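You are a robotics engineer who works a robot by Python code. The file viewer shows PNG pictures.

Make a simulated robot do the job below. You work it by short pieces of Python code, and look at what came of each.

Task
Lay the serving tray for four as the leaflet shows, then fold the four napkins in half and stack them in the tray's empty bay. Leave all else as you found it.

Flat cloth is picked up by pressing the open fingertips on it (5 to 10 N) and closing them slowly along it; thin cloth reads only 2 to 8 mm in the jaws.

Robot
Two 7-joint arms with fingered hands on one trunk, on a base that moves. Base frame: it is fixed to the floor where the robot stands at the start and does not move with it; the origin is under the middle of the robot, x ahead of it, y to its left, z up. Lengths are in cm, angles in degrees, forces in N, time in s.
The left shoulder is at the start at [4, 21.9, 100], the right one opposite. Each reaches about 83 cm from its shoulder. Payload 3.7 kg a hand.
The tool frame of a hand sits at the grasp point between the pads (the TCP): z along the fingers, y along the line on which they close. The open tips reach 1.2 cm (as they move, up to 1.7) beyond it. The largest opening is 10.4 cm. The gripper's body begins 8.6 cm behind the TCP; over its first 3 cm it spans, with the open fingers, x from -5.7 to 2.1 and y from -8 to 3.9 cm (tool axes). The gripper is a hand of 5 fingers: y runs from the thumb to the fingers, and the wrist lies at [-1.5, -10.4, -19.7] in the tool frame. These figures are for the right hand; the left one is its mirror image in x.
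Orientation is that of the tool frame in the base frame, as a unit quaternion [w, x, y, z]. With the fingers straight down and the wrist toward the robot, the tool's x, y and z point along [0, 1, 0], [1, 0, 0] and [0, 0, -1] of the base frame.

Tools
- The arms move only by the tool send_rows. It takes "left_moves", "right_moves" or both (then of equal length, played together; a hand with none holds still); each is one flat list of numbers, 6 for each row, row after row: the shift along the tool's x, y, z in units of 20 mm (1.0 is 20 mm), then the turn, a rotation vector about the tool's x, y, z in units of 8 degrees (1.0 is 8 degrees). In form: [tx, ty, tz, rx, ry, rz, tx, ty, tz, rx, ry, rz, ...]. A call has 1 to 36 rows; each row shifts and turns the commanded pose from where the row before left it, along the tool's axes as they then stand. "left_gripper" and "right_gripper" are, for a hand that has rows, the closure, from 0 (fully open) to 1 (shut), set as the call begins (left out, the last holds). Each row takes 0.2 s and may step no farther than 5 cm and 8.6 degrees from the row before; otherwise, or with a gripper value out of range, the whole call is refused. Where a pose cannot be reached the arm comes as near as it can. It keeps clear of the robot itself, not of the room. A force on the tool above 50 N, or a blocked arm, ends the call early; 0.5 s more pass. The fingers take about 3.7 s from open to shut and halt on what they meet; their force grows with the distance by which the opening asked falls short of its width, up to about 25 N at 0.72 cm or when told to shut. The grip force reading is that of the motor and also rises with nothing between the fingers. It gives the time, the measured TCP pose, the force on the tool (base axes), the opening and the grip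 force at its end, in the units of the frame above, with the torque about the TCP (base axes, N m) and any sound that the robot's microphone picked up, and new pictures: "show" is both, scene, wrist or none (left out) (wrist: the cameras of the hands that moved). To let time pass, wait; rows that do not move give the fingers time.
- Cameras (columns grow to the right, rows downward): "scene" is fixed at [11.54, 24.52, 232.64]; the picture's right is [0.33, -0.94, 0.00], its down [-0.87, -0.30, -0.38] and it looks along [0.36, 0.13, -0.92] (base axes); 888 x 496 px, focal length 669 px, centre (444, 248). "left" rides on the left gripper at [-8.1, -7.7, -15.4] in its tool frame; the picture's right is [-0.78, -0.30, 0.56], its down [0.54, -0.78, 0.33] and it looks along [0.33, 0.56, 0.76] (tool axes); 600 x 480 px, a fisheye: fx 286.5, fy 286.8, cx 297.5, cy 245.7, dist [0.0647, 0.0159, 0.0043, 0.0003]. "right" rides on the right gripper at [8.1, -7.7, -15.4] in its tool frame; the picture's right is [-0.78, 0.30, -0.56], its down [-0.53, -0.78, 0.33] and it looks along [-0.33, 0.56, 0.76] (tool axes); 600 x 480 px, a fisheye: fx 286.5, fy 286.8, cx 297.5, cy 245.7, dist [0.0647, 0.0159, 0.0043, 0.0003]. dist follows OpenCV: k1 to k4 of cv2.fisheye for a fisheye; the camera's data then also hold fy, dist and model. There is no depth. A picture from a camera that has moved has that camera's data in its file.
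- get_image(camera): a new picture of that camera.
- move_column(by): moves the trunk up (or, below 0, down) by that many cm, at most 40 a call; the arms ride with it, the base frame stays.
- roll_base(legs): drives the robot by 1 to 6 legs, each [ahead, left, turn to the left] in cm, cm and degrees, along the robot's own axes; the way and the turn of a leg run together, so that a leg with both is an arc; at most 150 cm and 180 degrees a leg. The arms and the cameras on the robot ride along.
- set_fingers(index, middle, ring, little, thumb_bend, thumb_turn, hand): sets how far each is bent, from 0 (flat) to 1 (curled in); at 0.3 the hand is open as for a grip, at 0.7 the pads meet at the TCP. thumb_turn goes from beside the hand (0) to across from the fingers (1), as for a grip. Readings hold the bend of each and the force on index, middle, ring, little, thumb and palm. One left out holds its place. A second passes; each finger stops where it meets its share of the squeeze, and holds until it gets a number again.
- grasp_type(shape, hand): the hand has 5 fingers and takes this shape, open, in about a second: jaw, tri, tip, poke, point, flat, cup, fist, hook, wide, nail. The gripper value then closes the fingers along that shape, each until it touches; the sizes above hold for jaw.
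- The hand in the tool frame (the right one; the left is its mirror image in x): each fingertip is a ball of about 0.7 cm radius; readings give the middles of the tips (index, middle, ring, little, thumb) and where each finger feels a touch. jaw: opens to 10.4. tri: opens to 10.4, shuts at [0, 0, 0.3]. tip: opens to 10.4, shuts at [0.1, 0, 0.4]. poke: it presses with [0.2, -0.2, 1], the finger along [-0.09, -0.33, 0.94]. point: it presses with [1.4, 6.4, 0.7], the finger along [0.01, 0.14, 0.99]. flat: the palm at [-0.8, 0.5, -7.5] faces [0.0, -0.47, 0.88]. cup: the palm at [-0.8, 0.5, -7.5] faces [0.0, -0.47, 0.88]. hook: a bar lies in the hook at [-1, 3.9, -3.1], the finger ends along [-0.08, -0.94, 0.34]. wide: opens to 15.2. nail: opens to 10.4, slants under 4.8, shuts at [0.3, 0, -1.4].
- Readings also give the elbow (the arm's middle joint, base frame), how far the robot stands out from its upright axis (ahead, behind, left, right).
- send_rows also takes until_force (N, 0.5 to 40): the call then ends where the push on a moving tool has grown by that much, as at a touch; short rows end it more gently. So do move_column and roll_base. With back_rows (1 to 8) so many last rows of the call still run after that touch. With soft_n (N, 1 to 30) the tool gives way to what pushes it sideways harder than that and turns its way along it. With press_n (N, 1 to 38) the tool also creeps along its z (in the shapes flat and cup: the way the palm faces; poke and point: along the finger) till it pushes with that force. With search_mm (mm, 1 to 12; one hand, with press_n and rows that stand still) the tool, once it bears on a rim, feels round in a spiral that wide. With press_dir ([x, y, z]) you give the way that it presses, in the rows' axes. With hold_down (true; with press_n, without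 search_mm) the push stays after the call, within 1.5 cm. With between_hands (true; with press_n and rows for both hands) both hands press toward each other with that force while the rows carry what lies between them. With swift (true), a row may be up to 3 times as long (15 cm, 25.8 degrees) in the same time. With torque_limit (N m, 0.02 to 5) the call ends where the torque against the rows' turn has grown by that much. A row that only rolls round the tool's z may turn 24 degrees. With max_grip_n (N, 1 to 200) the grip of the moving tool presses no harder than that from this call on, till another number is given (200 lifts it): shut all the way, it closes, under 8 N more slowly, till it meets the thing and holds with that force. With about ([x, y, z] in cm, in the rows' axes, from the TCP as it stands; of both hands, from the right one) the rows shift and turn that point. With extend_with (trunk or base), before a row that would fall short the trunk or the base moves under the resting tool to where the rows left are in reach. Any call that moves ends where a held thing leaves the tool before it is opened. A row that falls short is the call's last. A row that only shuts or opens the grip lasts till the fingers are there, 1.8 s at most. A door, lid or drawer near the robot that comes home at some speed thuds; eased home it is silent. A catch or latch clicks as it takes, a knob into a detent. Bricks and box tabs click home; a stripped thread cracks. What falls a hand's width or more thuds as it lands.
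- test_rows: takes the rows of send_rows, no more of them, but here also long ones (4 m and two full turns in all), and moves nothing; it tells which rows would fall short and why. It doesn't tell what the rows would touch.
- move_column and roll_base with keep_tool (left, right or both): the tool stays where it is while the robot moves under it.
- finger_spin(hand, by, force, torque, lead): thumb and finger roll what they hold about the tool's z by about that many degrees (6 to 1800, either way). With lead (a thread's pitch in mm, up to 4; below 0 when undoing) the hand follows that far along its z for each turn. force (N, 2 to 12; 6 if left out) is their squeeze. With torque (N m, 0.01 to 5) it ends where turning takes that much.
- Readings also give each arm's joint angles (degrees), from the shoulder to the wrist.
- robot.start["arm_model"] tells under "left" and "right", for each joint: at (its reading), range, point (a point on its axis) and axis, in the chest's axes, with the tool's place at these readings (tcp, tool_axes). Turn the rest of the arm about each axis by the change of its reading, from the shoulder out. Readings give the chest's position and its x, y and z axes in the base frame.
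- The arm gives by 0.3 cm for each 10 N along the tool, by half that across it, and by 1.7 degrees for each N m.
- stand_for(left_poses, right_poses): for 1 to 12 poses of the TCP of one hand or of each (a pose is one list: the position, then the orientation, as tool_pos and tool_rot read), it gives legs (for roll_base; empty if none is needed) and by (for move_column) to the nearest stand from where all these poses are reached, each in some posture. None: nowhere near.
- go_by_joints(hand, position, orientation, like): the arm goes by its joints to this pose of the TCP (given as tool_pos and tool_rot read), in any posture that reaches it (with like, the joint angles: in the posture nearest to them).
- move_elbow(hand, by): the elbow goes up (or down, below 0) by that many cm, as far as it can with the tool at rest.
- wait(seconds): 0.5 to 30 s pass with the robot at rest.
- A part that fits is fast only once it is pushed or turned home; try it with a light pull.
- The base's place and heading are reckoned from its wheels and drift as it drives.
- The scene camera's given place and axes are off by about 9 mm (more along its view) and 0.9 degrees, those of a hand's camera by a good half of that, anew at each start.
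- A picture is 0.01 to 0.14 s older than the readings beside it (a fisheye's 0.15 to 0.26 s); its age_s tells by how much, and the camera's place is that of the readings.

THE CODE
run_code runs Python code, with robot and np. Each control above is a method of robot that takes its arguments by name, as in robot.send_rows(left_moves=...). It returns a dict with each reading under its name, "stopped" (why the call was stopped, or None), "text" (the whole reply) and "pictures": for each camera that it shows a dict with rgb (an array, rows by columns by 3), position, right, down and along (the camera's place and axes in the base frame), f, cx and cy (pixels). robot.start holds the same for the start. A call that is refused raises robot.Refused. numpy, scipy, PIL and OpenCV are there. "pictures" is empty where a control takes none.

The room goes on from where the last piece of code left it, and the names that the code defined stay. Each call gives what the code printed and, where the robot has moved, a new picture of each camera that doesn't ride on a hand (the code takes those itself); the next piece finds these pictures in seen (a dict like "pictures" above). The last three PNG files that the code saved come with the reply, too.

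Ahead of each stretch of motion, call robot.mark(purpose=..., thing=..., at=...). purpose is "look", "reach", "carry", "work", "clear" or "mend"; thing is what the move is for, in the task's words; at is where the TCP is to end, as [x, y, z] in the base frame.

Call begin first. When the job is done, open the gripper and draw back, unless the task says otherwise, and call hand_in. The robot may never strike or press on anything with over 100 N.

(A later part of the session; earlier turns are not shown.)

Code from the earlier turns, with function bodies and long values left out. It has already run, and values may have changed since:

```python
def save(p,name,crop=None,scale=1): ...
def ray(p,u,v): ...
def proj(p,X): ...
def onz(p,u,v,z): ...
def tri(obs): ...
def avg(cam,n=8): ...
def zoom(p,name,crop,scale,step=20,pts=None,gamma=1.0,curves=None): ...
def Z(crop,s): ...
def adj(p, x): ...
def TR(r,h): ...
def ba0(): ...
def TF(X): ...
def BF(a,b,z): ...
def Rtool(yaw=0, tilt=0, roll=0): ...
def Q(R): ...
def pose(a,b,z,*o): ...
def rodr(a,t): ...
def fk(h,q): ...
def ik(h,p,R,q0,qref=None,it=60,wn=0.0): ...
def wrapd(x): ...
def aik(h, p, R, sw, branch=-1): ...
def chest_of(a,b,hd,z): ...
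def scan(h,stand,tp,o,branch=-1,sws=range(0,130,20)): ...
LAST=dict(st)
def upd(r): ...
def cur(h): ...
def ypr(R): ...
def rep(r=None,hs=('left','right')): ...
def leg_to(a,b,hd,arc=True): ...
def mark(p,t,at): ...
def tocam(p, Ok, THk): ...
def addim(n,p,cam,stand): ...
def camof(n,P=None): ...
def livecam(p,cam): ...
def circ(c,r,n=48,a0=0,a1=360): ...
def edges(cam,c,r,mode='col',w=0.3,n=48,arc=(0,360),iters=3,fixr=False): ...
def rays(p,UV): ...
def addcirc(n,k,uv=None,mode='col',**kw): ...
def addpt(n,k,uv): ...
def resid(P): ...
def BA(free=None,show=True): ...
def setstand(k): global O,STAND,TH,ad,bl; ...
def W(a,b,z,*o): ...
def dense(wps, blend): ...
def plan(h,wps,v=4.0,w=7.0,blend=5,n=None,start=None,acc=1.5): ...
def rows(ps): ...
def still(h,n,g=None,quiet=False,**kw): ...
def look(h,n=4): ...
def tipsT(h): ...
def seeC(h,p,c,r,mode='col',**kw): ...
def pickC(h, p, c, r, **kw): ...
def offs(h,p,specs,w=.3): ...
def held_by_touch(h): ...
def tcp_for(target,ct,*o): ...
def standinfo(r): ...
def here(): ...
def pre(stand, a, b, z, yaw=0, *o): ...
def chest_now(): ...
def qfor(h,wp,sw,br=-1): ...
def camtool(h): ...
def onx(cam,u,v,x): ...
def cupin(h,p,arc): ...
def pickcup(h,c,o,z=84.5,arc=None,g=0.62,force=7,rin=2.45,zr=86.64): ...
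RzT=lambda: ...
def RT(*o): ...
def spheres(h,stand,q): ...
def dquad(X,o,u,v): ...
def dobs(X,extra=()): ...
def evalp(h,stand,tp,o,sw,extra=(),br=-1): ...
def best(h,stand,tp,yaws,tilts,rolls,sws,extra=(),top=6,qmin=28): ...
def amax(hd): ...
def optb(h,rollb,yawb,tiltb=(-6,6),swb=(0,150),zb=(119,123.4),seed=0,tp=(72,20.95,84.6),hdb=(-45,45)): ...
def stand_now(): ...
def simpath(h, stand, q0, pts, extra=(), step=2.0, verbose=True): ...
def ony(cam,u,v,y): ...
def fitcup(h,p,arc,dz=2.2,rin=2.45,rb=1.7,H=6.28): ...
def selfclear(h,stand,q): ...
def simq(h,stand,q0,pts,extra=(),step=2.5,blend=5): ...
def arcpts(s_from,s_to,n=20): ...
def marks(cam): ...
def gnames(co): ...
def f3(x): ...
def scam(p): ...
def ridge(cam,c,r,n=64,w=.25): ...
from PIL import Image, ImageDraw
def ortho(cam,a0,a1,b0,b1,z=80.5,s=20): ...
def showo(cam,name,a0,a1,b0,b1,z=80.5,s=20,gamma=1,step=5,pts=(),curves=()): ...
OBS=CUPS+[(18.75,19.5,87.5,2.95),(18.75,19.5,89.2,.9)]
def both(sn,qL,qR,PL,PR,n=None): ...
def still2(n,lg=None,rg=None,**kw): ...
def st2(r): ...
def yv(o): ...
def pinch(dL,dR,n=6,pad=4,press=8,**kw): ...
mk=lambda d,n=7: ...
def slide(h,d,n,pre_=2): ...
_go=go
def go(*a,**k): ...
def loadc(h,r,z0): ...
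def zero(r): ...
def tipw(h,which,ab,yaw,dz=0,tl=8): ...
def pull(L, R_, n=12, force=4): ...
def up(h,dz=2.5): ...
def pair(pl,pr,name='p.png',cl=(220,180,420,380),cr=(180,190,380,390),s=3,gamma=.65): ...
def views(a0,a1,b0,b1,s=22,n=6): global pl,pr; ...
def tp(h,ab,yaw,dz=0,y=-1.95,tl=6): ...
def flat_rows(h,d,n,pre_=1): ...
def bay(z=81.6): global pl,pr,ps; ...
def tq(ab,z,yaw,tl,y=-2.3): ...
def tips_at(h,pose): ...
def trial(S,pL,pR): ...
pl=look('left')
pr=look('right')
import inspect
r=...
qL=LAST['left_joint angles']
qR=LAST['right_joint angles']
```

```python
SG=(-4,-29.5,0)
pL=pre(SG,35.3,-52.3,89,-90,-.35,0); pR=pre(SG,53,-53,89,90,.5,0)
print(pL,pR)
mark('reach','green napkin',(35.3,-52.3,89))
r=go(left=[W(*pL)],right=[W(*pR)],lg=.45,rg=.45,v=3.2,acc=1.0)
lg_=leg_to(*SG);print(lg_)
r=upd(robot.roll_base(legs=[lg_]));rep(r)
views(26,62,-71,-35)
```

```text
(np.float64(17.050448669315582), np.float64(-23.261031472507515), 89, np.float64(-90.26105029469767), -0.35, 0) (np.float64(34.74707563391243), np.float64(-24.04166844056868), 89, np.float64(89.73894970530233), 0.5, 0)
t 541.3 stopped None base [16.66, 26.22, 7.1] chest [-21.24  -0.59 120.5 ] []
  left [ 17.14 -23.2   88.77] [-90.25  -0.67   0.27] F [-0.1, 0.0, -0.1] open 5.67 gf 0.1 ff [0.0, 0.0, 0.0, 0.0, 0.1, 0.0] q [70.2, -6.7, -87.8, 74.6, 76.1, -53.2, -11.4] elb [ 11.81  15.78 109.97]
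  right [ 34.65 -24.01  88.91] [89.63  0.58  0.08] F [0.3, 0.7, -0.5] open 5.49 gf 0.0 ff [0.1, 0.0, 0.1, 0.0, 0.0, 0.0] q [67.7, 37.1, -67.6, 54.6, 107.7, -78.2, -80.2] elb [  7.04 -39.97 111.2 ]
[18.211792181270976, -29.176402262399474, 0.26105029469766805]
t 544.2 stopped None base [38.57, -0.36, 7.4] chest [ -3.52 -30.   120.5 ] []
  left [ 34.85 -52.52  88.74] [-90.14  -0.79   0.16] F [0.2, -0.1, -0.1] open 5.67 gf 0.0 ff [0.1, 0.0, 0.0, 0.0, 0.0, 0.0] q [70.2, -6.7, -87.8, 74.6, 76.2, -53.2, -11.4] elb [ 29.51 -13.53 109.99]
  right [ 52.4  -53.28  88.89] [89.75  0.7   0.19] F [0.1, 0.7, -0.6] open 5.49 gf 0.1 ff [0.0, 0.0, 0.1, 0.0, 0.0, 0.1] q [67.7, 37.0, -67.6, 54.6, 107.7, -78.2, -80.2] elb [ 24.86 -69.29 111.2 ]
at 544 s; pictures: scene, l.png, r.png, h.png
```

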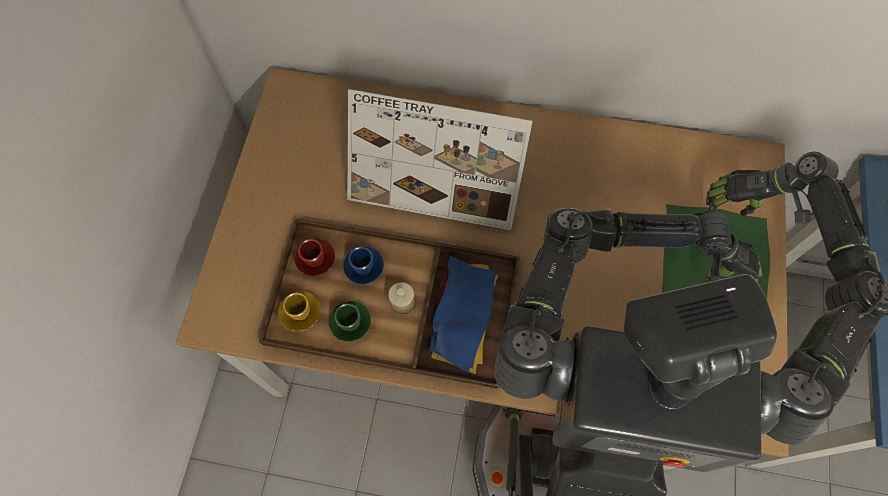

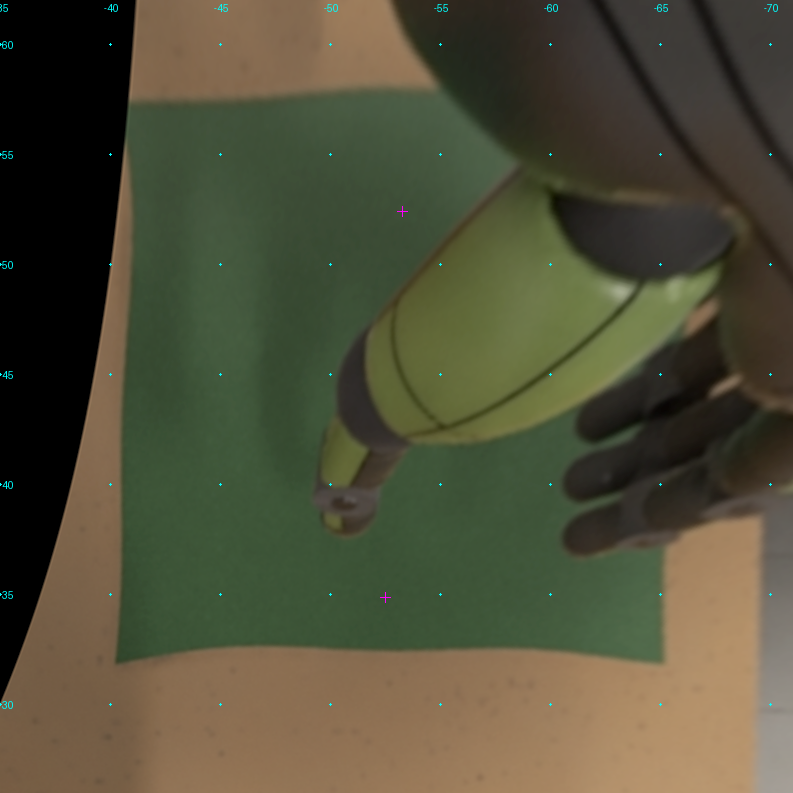

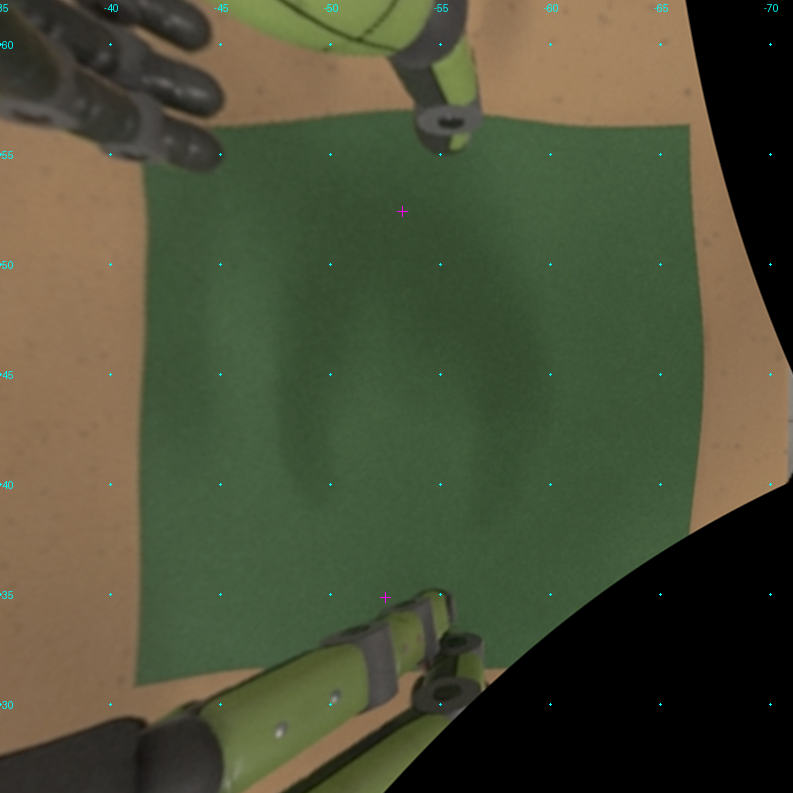

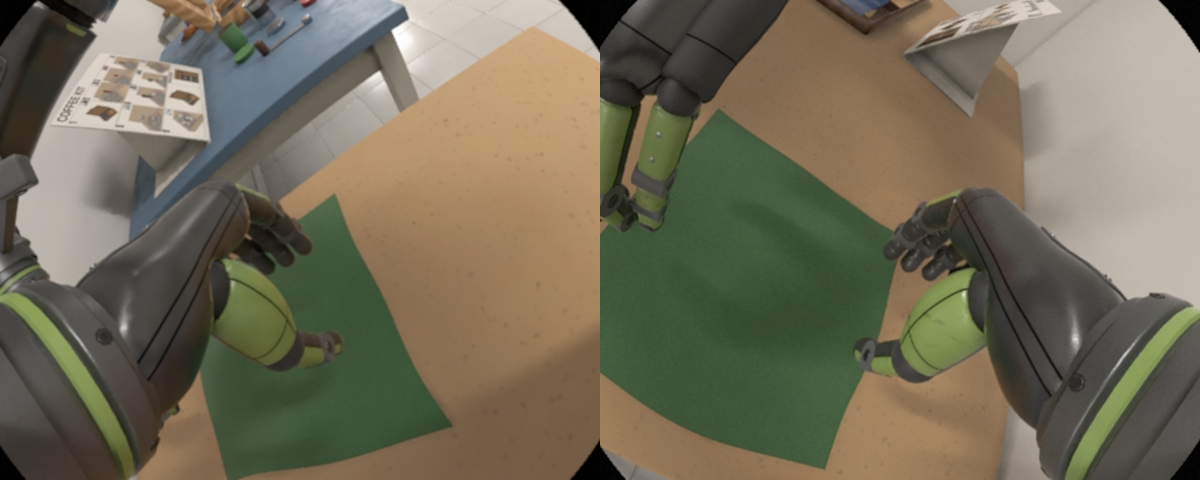

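```python
mark('reach','green napkin',(35.8,-52.8,81.3))
r=go(left=[W(35.8,-52.8,83,-90,-.35,0),W(35.8,-52.8,81.7,-90,-.35,0)],right=[W(53.3,-54,83,90,.5,0),W(53.3,-54,81.7,90,.5,0)],v=1.6,acc=.6,blend=1,pad=1)
Z0=zero(r)
r=still2(5,press_n=6.5,max_grip_n=7.5)
for h in('left','right'): print(h,loadc(h,r,Z0))
st2(r)
```

```text
t 545.8 stopped None base [38.57, -0.36, 7.4] chest [ -3.53 -29.96 120.5 ] []
  left [ 35.8  -52.78  81.67] [-90.25  -0.45   0.14] F [0.0, 0.1, -0.3] open 5.67 gf 0.0 ff [0.1, 0.1, 0.0, 0.0, 0.1, 0.1] q [62.6, -9.2, -89.5, 63.9, 75.7, -47.6, -21.1] elb [ 27.65 -14.9  106.29]
  right [ 53.33 -54.02  81.68] [89.75  0.58  0.08] F [0.3, 0.7, -0.2] open 5.49 gf 0.1 ff [0.1, 0.0, 0.0, 0.0, 0.0, 0.0] q [63.4, 29.3, -66.2, 37.6, 106.6, -76.6, -92.7] elb [ 26.02 -65.51 108.5 ]
t 547.3 stopped None base [38.57, -0.36, 7.4] chest [ -3.72 -29.86 120.49] []
  left [ 35.76 -52.81  81.28] [-90.25  -0.44   0.26] F [-0.5, 0.3, 7.9] open 5.74 gf 0.0 ff [0.0, 0.1, 0.0, 0.0, 0.2, 0.0] q [62.1, -9.7, -89.5, 62.5, 75.9, -47.3, -22.1] elb [ 27.4  -15.17 106.12]
  right [ 53.38 -53.87  81.24] [89.75  0.34 -0.14] F [0.1, 0.4, 7.3] open 5.92 gf 0.0 ff [0.0, 0.0, 0.0, 0.0, 0.0, 0.1] q [63.4, 28.2, -66.1, 35.7, 106.1, -76.4, -93.8] elb [ 26.2  -65.02 108.41]
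left (np.float64(-2.4221578585616204), array([-0.43, -0.32, -8.2 ]))
right (np.float64(-3.8683201635676916), array([ 0.22, -0.23, -7.5 ]))
left None [0.19, 0.05, 0.0] [[-0.57, 3.58, 0.35], [0.99, 3.47, 0.41], [2.7, 3.56, -0.05], [4.35, 3.88, -1.23], [-0.02, -3.7, 0.32]] [0.24, 0.18, 4.47]
right None [-0.37, -0.01, 0.05] [[0.55, 3.64, 0.4], [-1.03, 3.61, 0.4], [-2.84, 3.53, 0.02], [-4.13, 3.82, -1.22], [0.04, -3.69, 0.22]] [0.01, 0.28, 4.36]
at 547 s; pictures: scene
```

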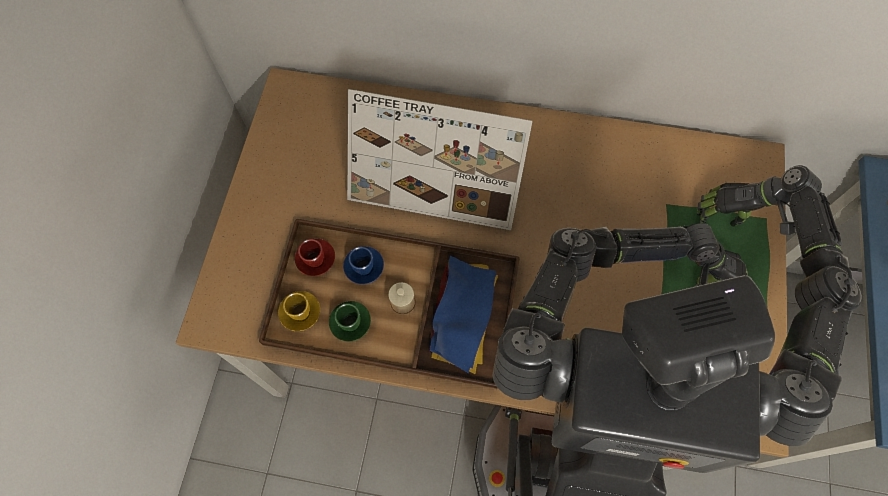

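```python
r=upd(robot.send_rows(left_moves=[0.]*6*3,right_moves=[0,0,0,.025,0,0]+[0.]*12,left_gripper=.56,right_gripper=.56,press_n=7,max_grip_n=7.5))
print(r['stopped'],r['left_opening'],r['right_opening'],r['left_grasp_force'],r['right_grasp_force'])
for h in('left','right'): print(h,loadc(h,r,Z0))
if not r['stopped']:
    r=still2(3,lg=.67,rg=.67,press_n=7,max_grip_n=7.5)
    for h in('left','right'): print(h,loadc(h,r,Z0))
st2(r)
views(26,62,-71,-35)
pair(pl,pr,'h.png')
```

```text
None 4.23 5.25 0.0 6.6
left (np.float64(1.423870954217157), array([ 0.54,  2.28, -3.4 ]))
right (np.float64(-1.9981788830243854), array([ 1.31, -0.3 , -9.21]))
t 549.9 stopped stopped in row 3 (right hand): the held thing left the tool; the commanded pose is now the measured one base [38.57, -0.35, 7.4] chest [ -3.57 -29.95 120.49] []
  left [ 35.84 -53.1   81.32] [-90.25   0.34  -0.02] F [0.0, -1.1, 2.0] open 3.18 gf 0.1 ff [0.1, 0.0, 0.0, 0.0, 0.9, 0.0] q [61.8, -9.7, -89.1, 62.7, 75.9, -46.8, -22.4] elb [ 27.41 -15.08 105.99]
  right [ 53.48 -54.26  81.23] [89.63 -0.24 -0.1 ] F [0.6, 0.0, 1.7] open 3.22 gf 0.1 ff [0.0, 0.1, 0.0, 0.0, 0.0, 0.0] q [63.4, 28.7, -66.2, 36.5, 105.7, -76.3, -93.2] elb [ 26.17 -65.24 108.39]
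left (np.float64(-2.8503438578938525), array([-0.15,  1.2 , -2.29]))
right (np.float64(2.062906406720789), array([-0.22, -0.74, -1.9 ]))
left [None, None, None, None, [-0.48, -2.65, 1.16]] [0.04, 0.04, -0.03] [[-0.61, 2.45, 0.4], [1.07, 2.39, 0.45], [2.8, 2.47, 0.18], [4.27, 2.66, -1.14], [0.06, -2.29, 0.29]] [0.63, -2.09, 7.28]
right None [-0.05, 0.04, 0.05] [[0.62, 2.29, 0.47], [-1.09, 2.31, 0.33], [-2.75, 2.41, -0.01], [-4.27, 2.58, -1.25], [-0.07, -2.51, 0.22]] [0.94, -3.98, 7.19]
at 550 s; pictures: scene, l.png, r.png, h.png
```

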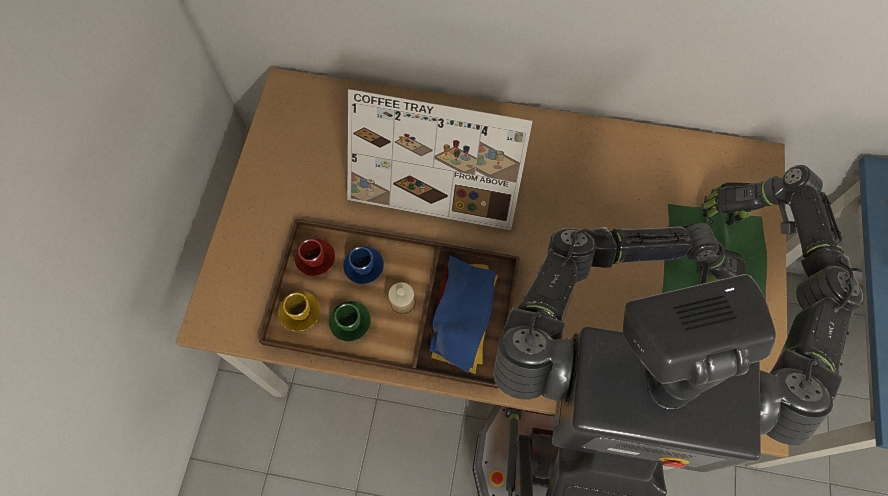

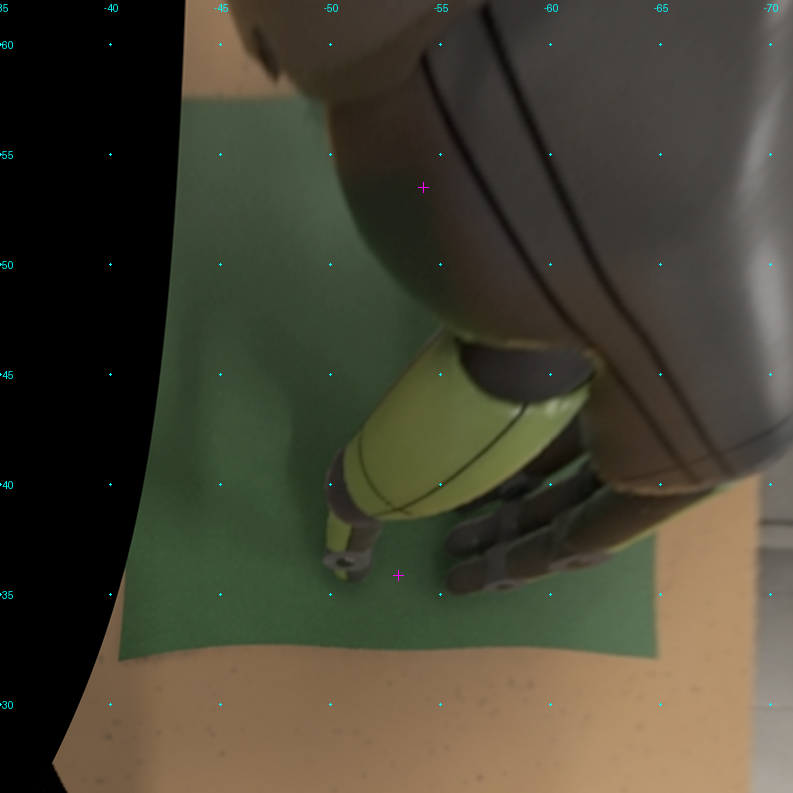

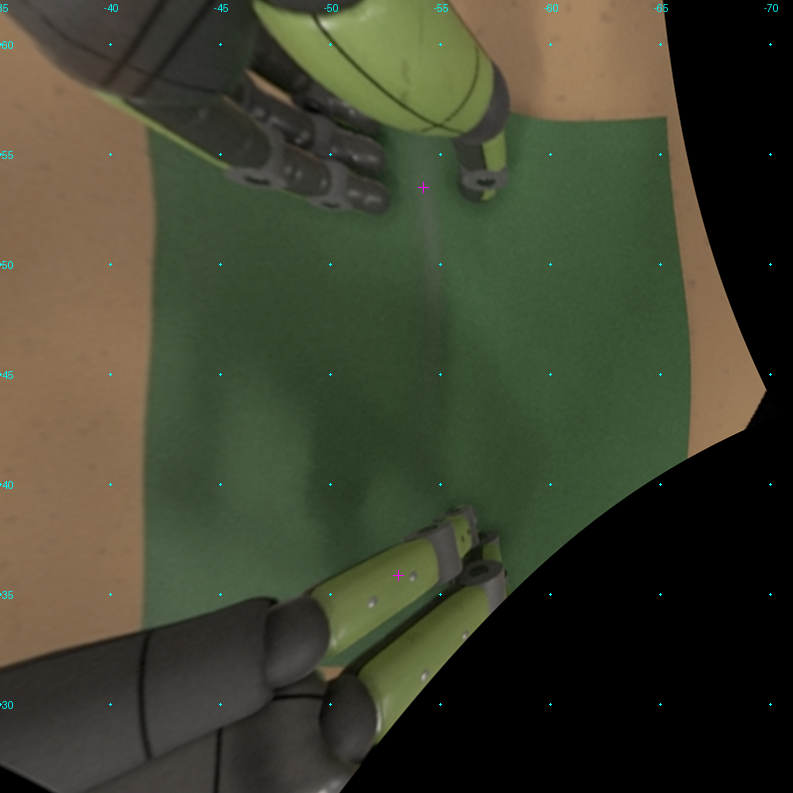

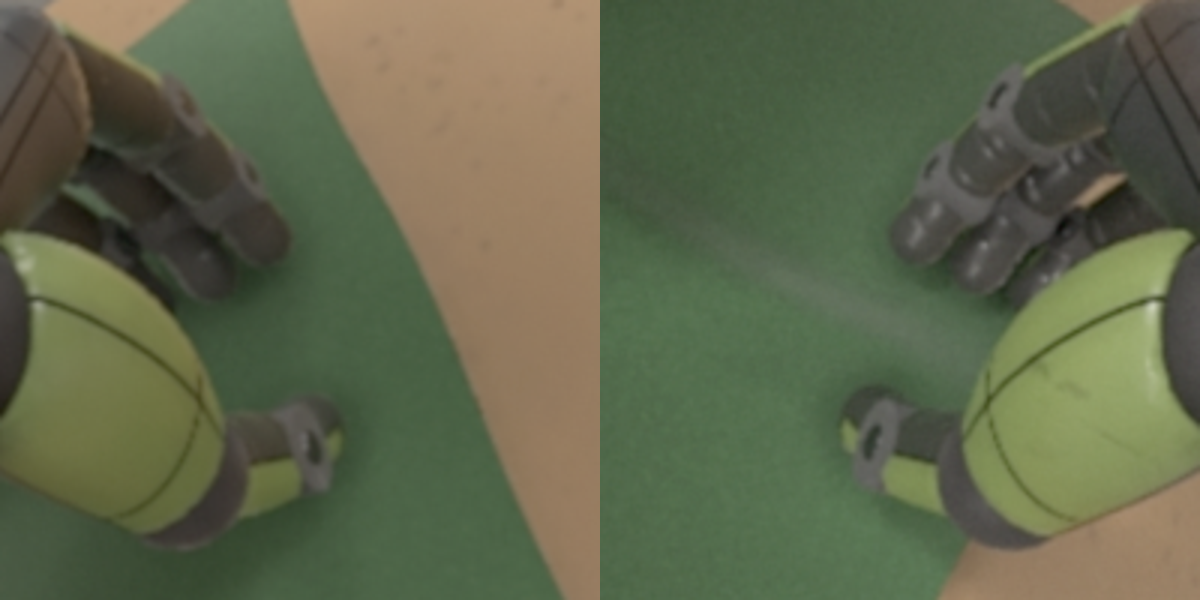

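```python
r=upd(robot.send_rows(right_moves=[0,0,0,-.04,0,0]*2+[0.]*12,press_n=7,max_grip_n=7.5))
print(r['stopped'],r['right_opening'],r['right_grasp_force'],loadc('right',r,Z0))
if not r['stopped']:
    r=upd(robot.send_rows(right_moves=[0.]*18,right_gripper=.78,press_n=7,max_grip_n=7.5))
    print(r['stopped'],r['right_opening'],r['right_grasp_force'],loadc('right',r,Z0))
rep(r,['right']);st2(r)
views(26,62,-71,-35)
pair(pl,pr,'h.png')
```

```text
None 3.53 0.0 (np.float64(-2.211250566096645), array([ 0.79,  0.03, -7.7 ]))
None 2.06 2.7 (np.float64(1.1580506000637072), array([ 0.51,  1.55, -6.68]))
t 552.5 stopped None base [38.57, -0.35, 7.4] chest [ -3.64 -29.89 120.5 ] []
  right [ 53.47 -54.06  81.11] [89.64  0.68 -0.16] F [-0.4, 2.1, 6.5] open 2.06 gf 2.7 ff [0.0, 0.1, 0.0, 0.1, 0.0, 0.0] q [63.2, 27.9, -65.6, 34.7, 106.2, -76.7, -94.6] elb [ 26.22 -64.83 108.3 ]
left [None, None, None, None, [-0.37, -2.78, 1.21]] [0.06, 0.02, -0.04] [[-0.61, 2.45, 0.4], [1.09, 2.5, 0.31], [2.8, 2.47, 0.18], [4.27, 2.66, -1.14], [0.0, -2.53, 0.34]] [0.85, -0.57, 2.31]
right None [0.02, -0.01, 0.09] [[0.64, 1.33, 0.33], [-1.04, 1.71, 0.36], [-2.86, 1.37, -0.08], [-4.25, 1.53, -1.15], [0.14, -1.08, 0.2]] [-0.24, 0.61, 4.97]
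at 553 s; pictures: scene, l.png, r.png, h.png
```

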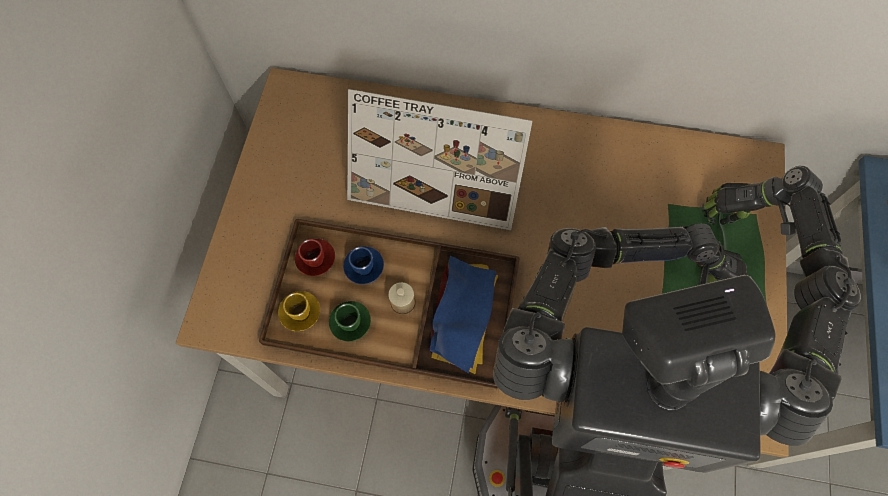

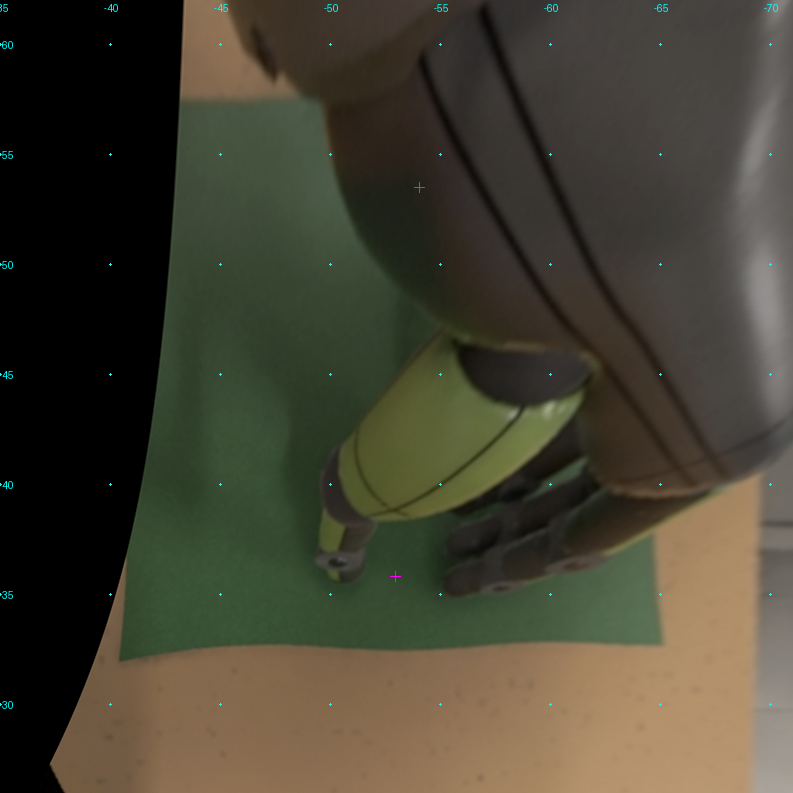

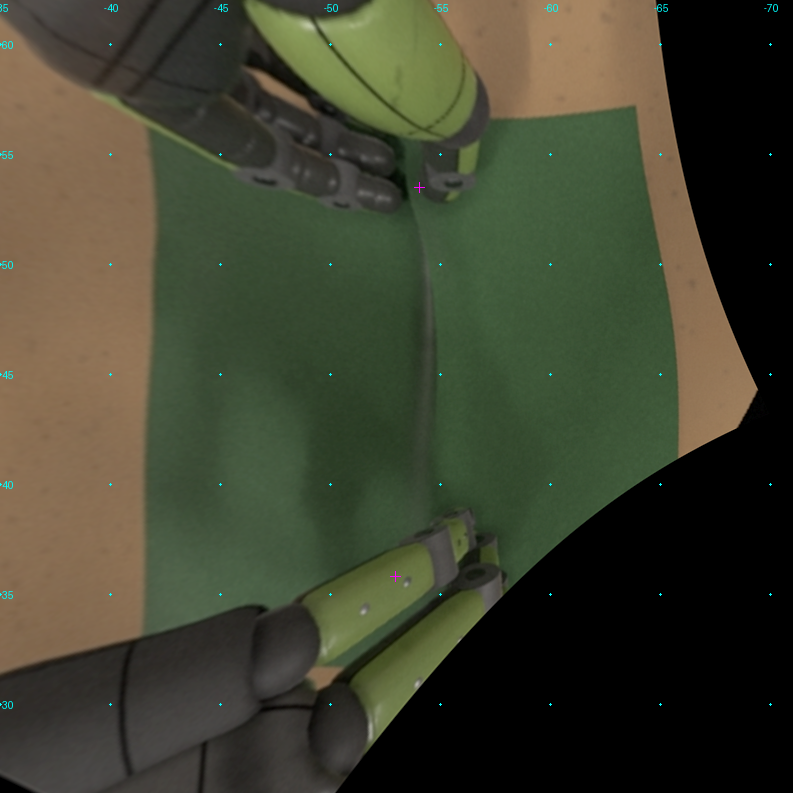

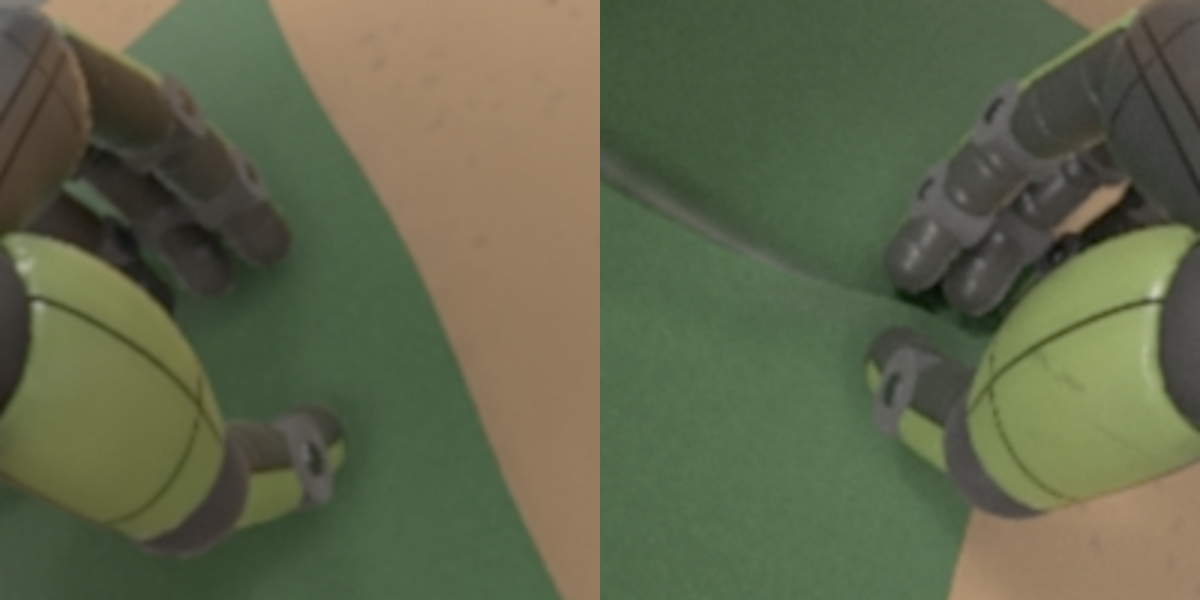

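```python
r=upd(robot.send_rows(right_moves=[0,0,0,-.15,0,0]*3+[0.]*6,press_n=6,max_grip_n=7.5))
print(r['stopped'],r['right_opening'],r['right_grasp_force'],loadc('right',r,Z0))
if not r['stopped']:
    r=upd(robot.send_rows(right_moves=[0.]*18,right_gripper=.86,press_n=6,max_grip_n=7.5))
    print(r['stopped'],r['right_opening'],r['right_grasp_force'],loadc('right',r,Z0))
rep(r,['right']);st2(r)
views(26,62,-71,-35)
pair(pl,pr,'h.png')
```

```text
stopped in row 4 (right hand): the held thing left the tool; the commanded pose is now the measured one 2.31 0.1 (np.float64(-2.2644528141161513), array([ 0.63,  3.17, -3.79]))
t 554.0 stopped stopped in row 4 (right hand): the held thing left the tool; the commanded pose is now the measured one base [38.57, -0.36, 7.4] chest [ -3.58 -29.85 120.5 ] []
  right [ 53.62 -53.91  81.34] [89.64  4.   -0.25] F [-0.7, 3.5, 3.8] open 2.31 gf 0.1 ff [0.1, 0.0, 0.1, 0.1, 0.3, 0.1] q [62.9, 27.3, -63.5, 31.8, 108.2, -78.2, -97.7] elb [ 26.35 -64.64 108.09]
left [None, None, None, None, [-0.43, -2.85, 1.28]] [0.07, 0.03, -0.04] [[-0.61, 2.45, 0.4], [1.09, 2.5, 0.31], [2.8, 2.47, 0.18], [4.27, 2.66, -1.14], [0.0, -2.53, 0.34]] None
right [None, None, None, None, [0.48, -2.16, 1.22]] [-0.13, 0.02, 0.03] [[0.61, 1.73, 0.38], [-1.08, 1.9, 0.44], [-2.79, 1.89, -0.01], [-4.24, 2.1, -1.16], [-0.1, -1.92, 0.17]] None
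at 554 s; pictures: scene, l.png, r.png, h.png
```

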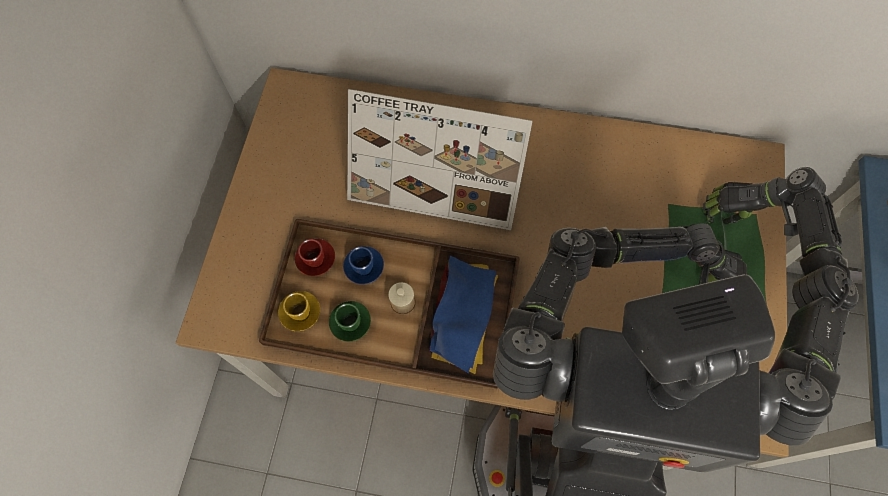

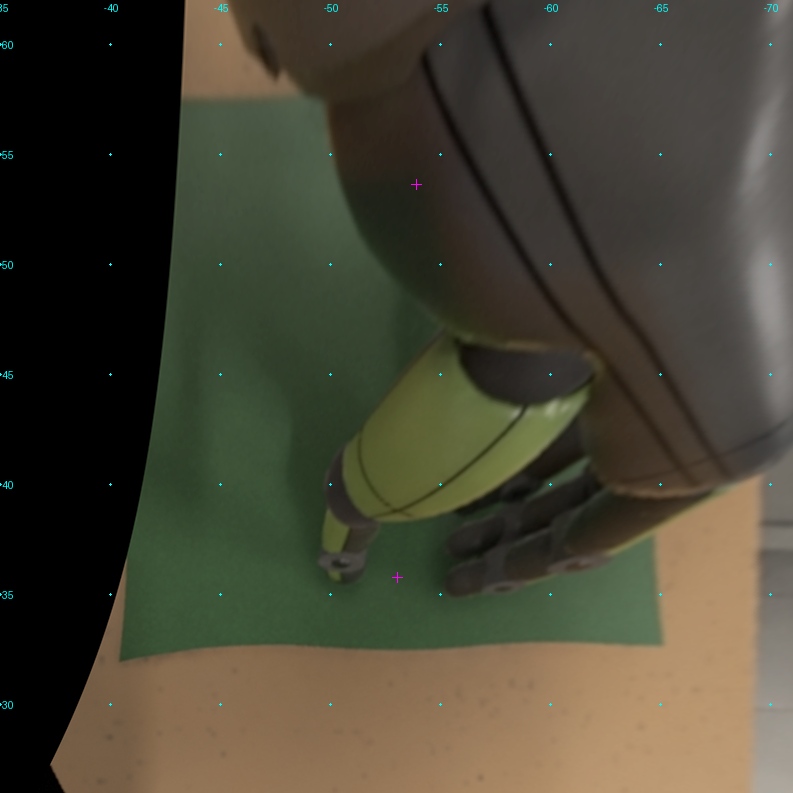

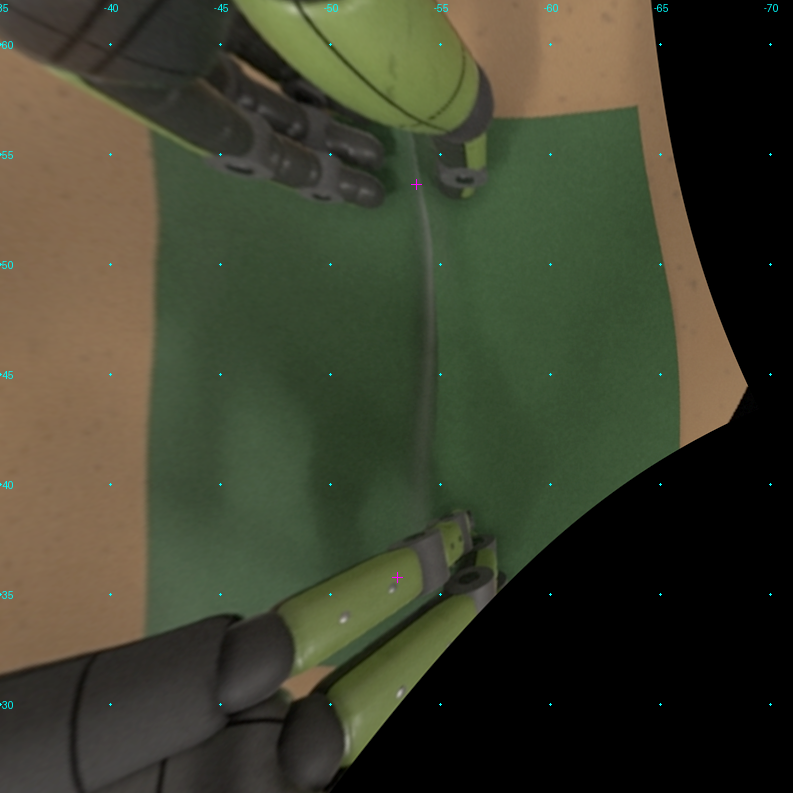

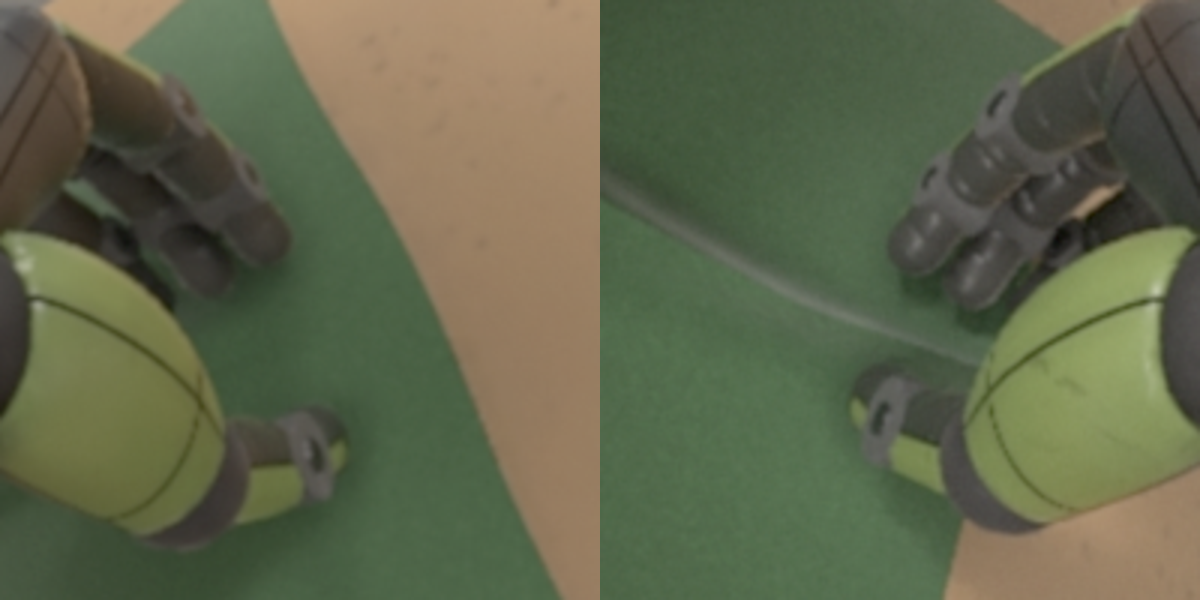

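```python
r=upd(robot.send_rows(right_moves=[0,0,0,.08,0,0]*2+[0.]*6,press_n=5,max_grip_n=7.5))
print(r['stopped'],r['right_opening'],r['right_grasp_force'],loadc('right',r,Z0))
if not r['stopped']:
    r=upd(robot.send_rows(right_moves=[0.]*18,right_gripper=1,press_n=5,max_grip_n=7.5))
    print(r['stopped'],r['right_opening'],r['right_grasp_force'],loadc('right',r,Z0))
rep(r,['right']);st2(r)
views(26,62,-71,-35)
pair(pl,pr,'h.png')
```

```text
None 2.27 0.1 (np.float64(-2.188693238360556), array([ 0.53,  2.32, -5.3 ]))
None 0.0 7.2 (np.float64(-1.7971662888154816), array([ 1.07, -2.04, -6.48]))
t 557.5 stopped None base [38.57, -0.36, 7.4] chest [ -3.65 -29.96 120.51] []
  right [ 53.57 -54.28  81.3 ] [89.64  2.17 -0.13] F [-0.5, -1.7, 6.2] open 0.0 gf 7.2 ff [0.0, 0.1, 0.0, 0.1, 0.7, 0.0] q [63.2, 27.5, -64.3, 32.7, 106.9, -77.8, -96.3] elb [ 26.34 -64.73 108.29]
left None [0.01, 0.06, -0.03] [[-0.61, 2.45, 0.4], [1.09, 2.5, 0.31], [2.8, 2.47, 0.18], [4.27, 2.66, -1.14], [0.0, -2.48, 0.33]] [-0.05, -0.2, 0.34]
right [None, None, None, None, [0.28, -1.69, 1.23]] [-0.22, 0.03, 0.04] [[0.46, -0.07, 0.32], [-1.03, -0.11, 0.35], [-2.8, -0.11, 0.07], [-4.25, 0.2, -1.18], [-0.03, -1.31, 0.3]] [-0.02, -1.76, 4.93]
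at 558 s; pictures: scene, l.png, r.png, h.png
```

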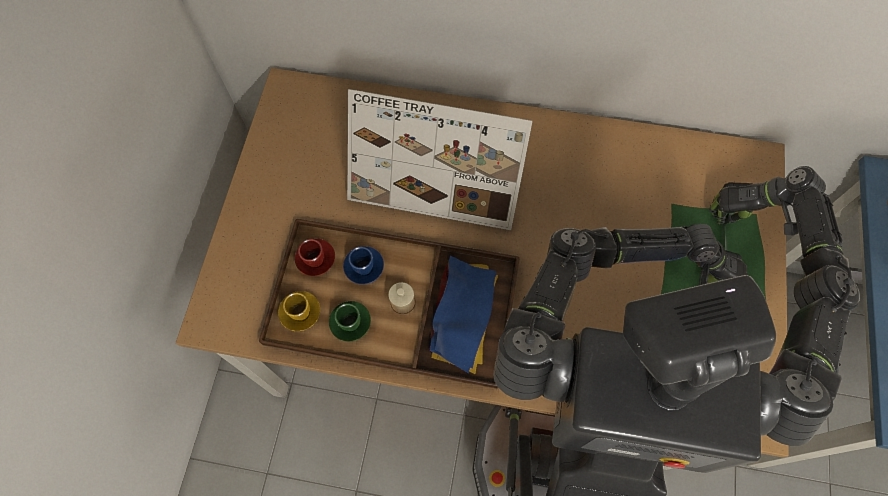

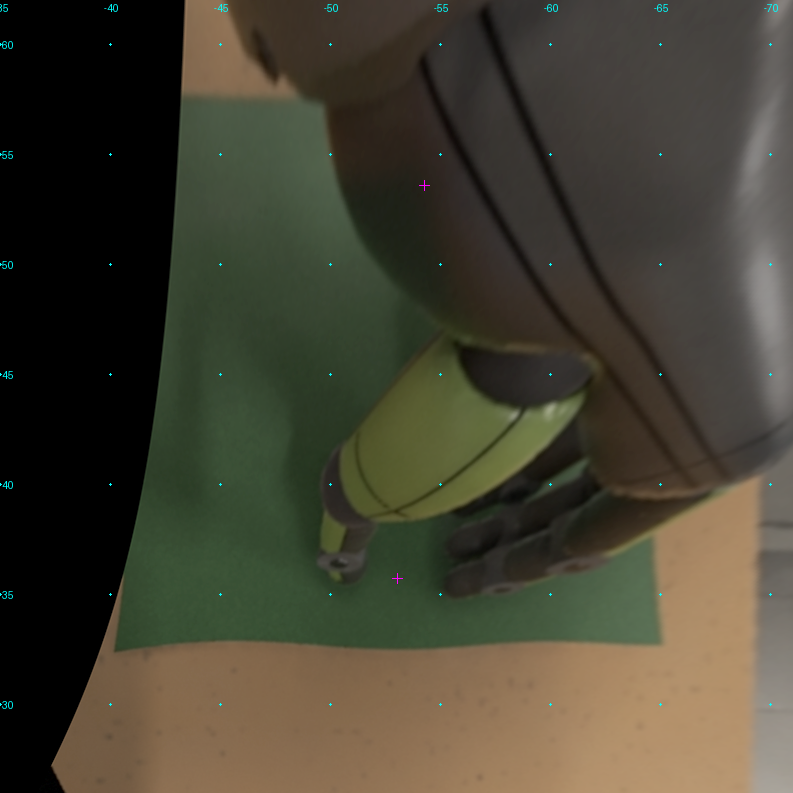

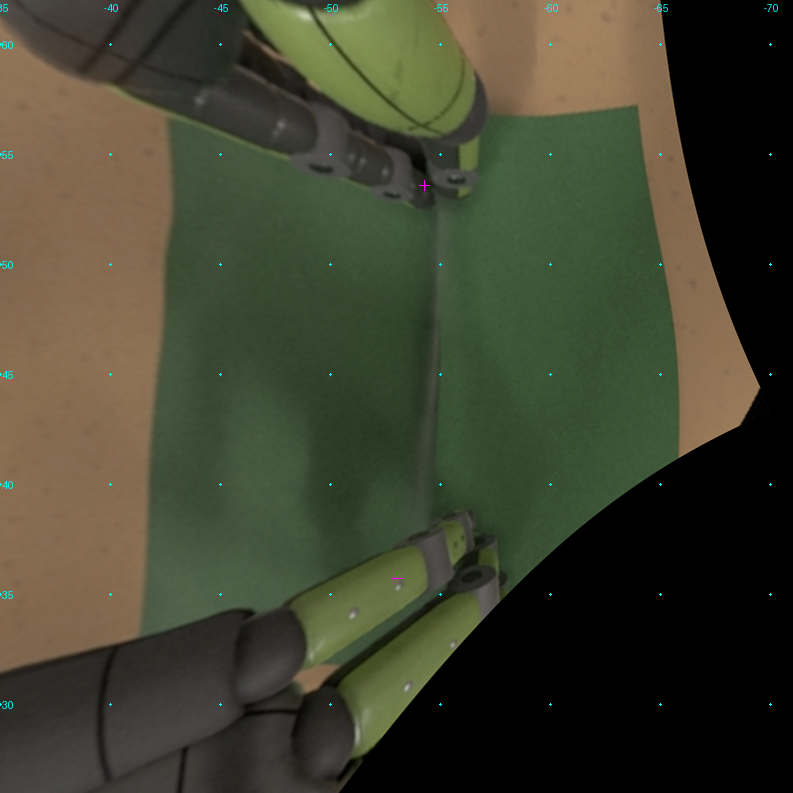

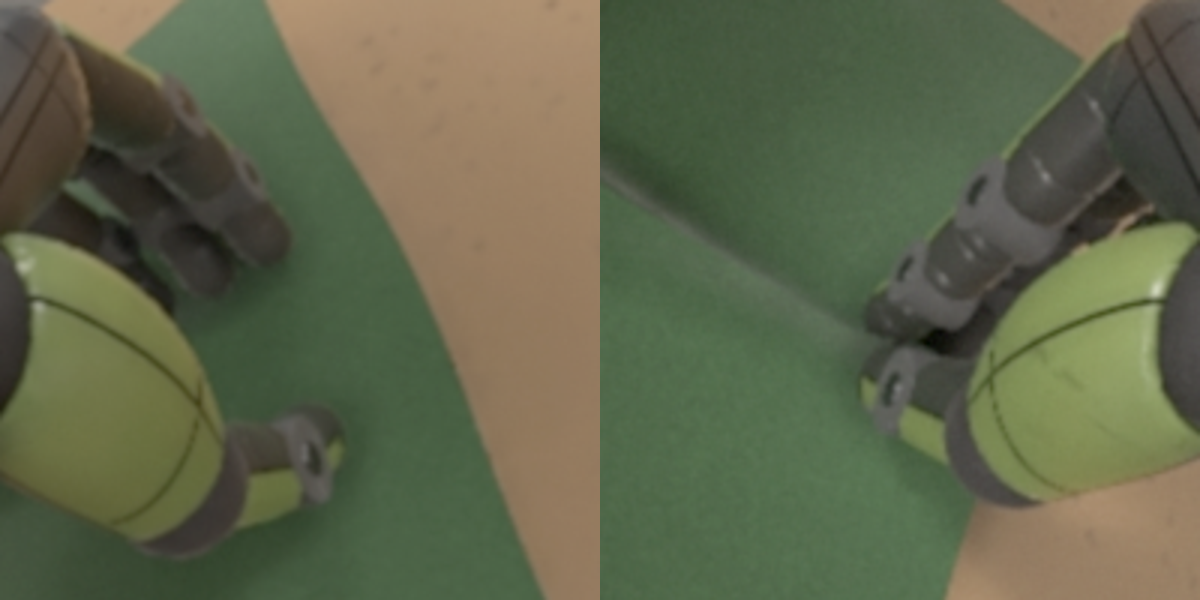

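```python
mark('work','fold the green napkin',(53.5,-54.3,82.8))
r=_go(left=[W(35.8,-52.9,82.8,-90,0,0)],right=[W(53.5,-54.3,82.8,89.7,2,0)],v=0.4,acc=0.2,blend=1,max_grip_n=6.5)
st2(r)
views(26,62,-71,-35)
pair(pl,pr,'h.png')
```

```text
t 559.2 stopped None base [38.57, -0.36, 7.4] chest [ -3.51 -29.95 120.49] []
  left [ 35.87 -52.9   82.77] [-90.25  -0.34   0.02] F [-0.3, -0.1, -0.1] open 3.6 gf 0.0 ff [0.0, 0.1, 0.0, 0.0, 0.1, 0.1] q [63.3, -9.1, -88.5, 64.8, 75.7, -48.8, -20.4] elb [ 27.85 -14.82 106.7 ]
  right [ 53.48 -54.12  82.6 ] [89.75  2.4  -0.15] F [0.0, 0.8, -0.3] open 0.0 gf 6.6 ff [0.1, 0.0, 0.1, 0.1, 0.0, 0.0] q [63.3, 29.8, -63.9, 37.7, 106.6, -78.0, -93.2] elb [ 25.92 -65.81 108.62]
left None [0.03, -0.02, 0.01] [[-0.61, 2.45, 0.4], [1.09, 2.5, 0.31], [2.8, 2.47, 0.18], [4.27, 2.66, -1.14], [0.0, -2.48, 0.33]] None
right None [-0.08, 0.0, 0.03] [[0.65, -0.22, 0.33], [-1.03, -0.11, 0.35], [-2.8, -0.11, 0.07], [-4.25, 0.2, -1.18], [-0.03, -1.31, 0.3]] None
at 559 s; pictures: scene, l.png, r.png, h.png
```

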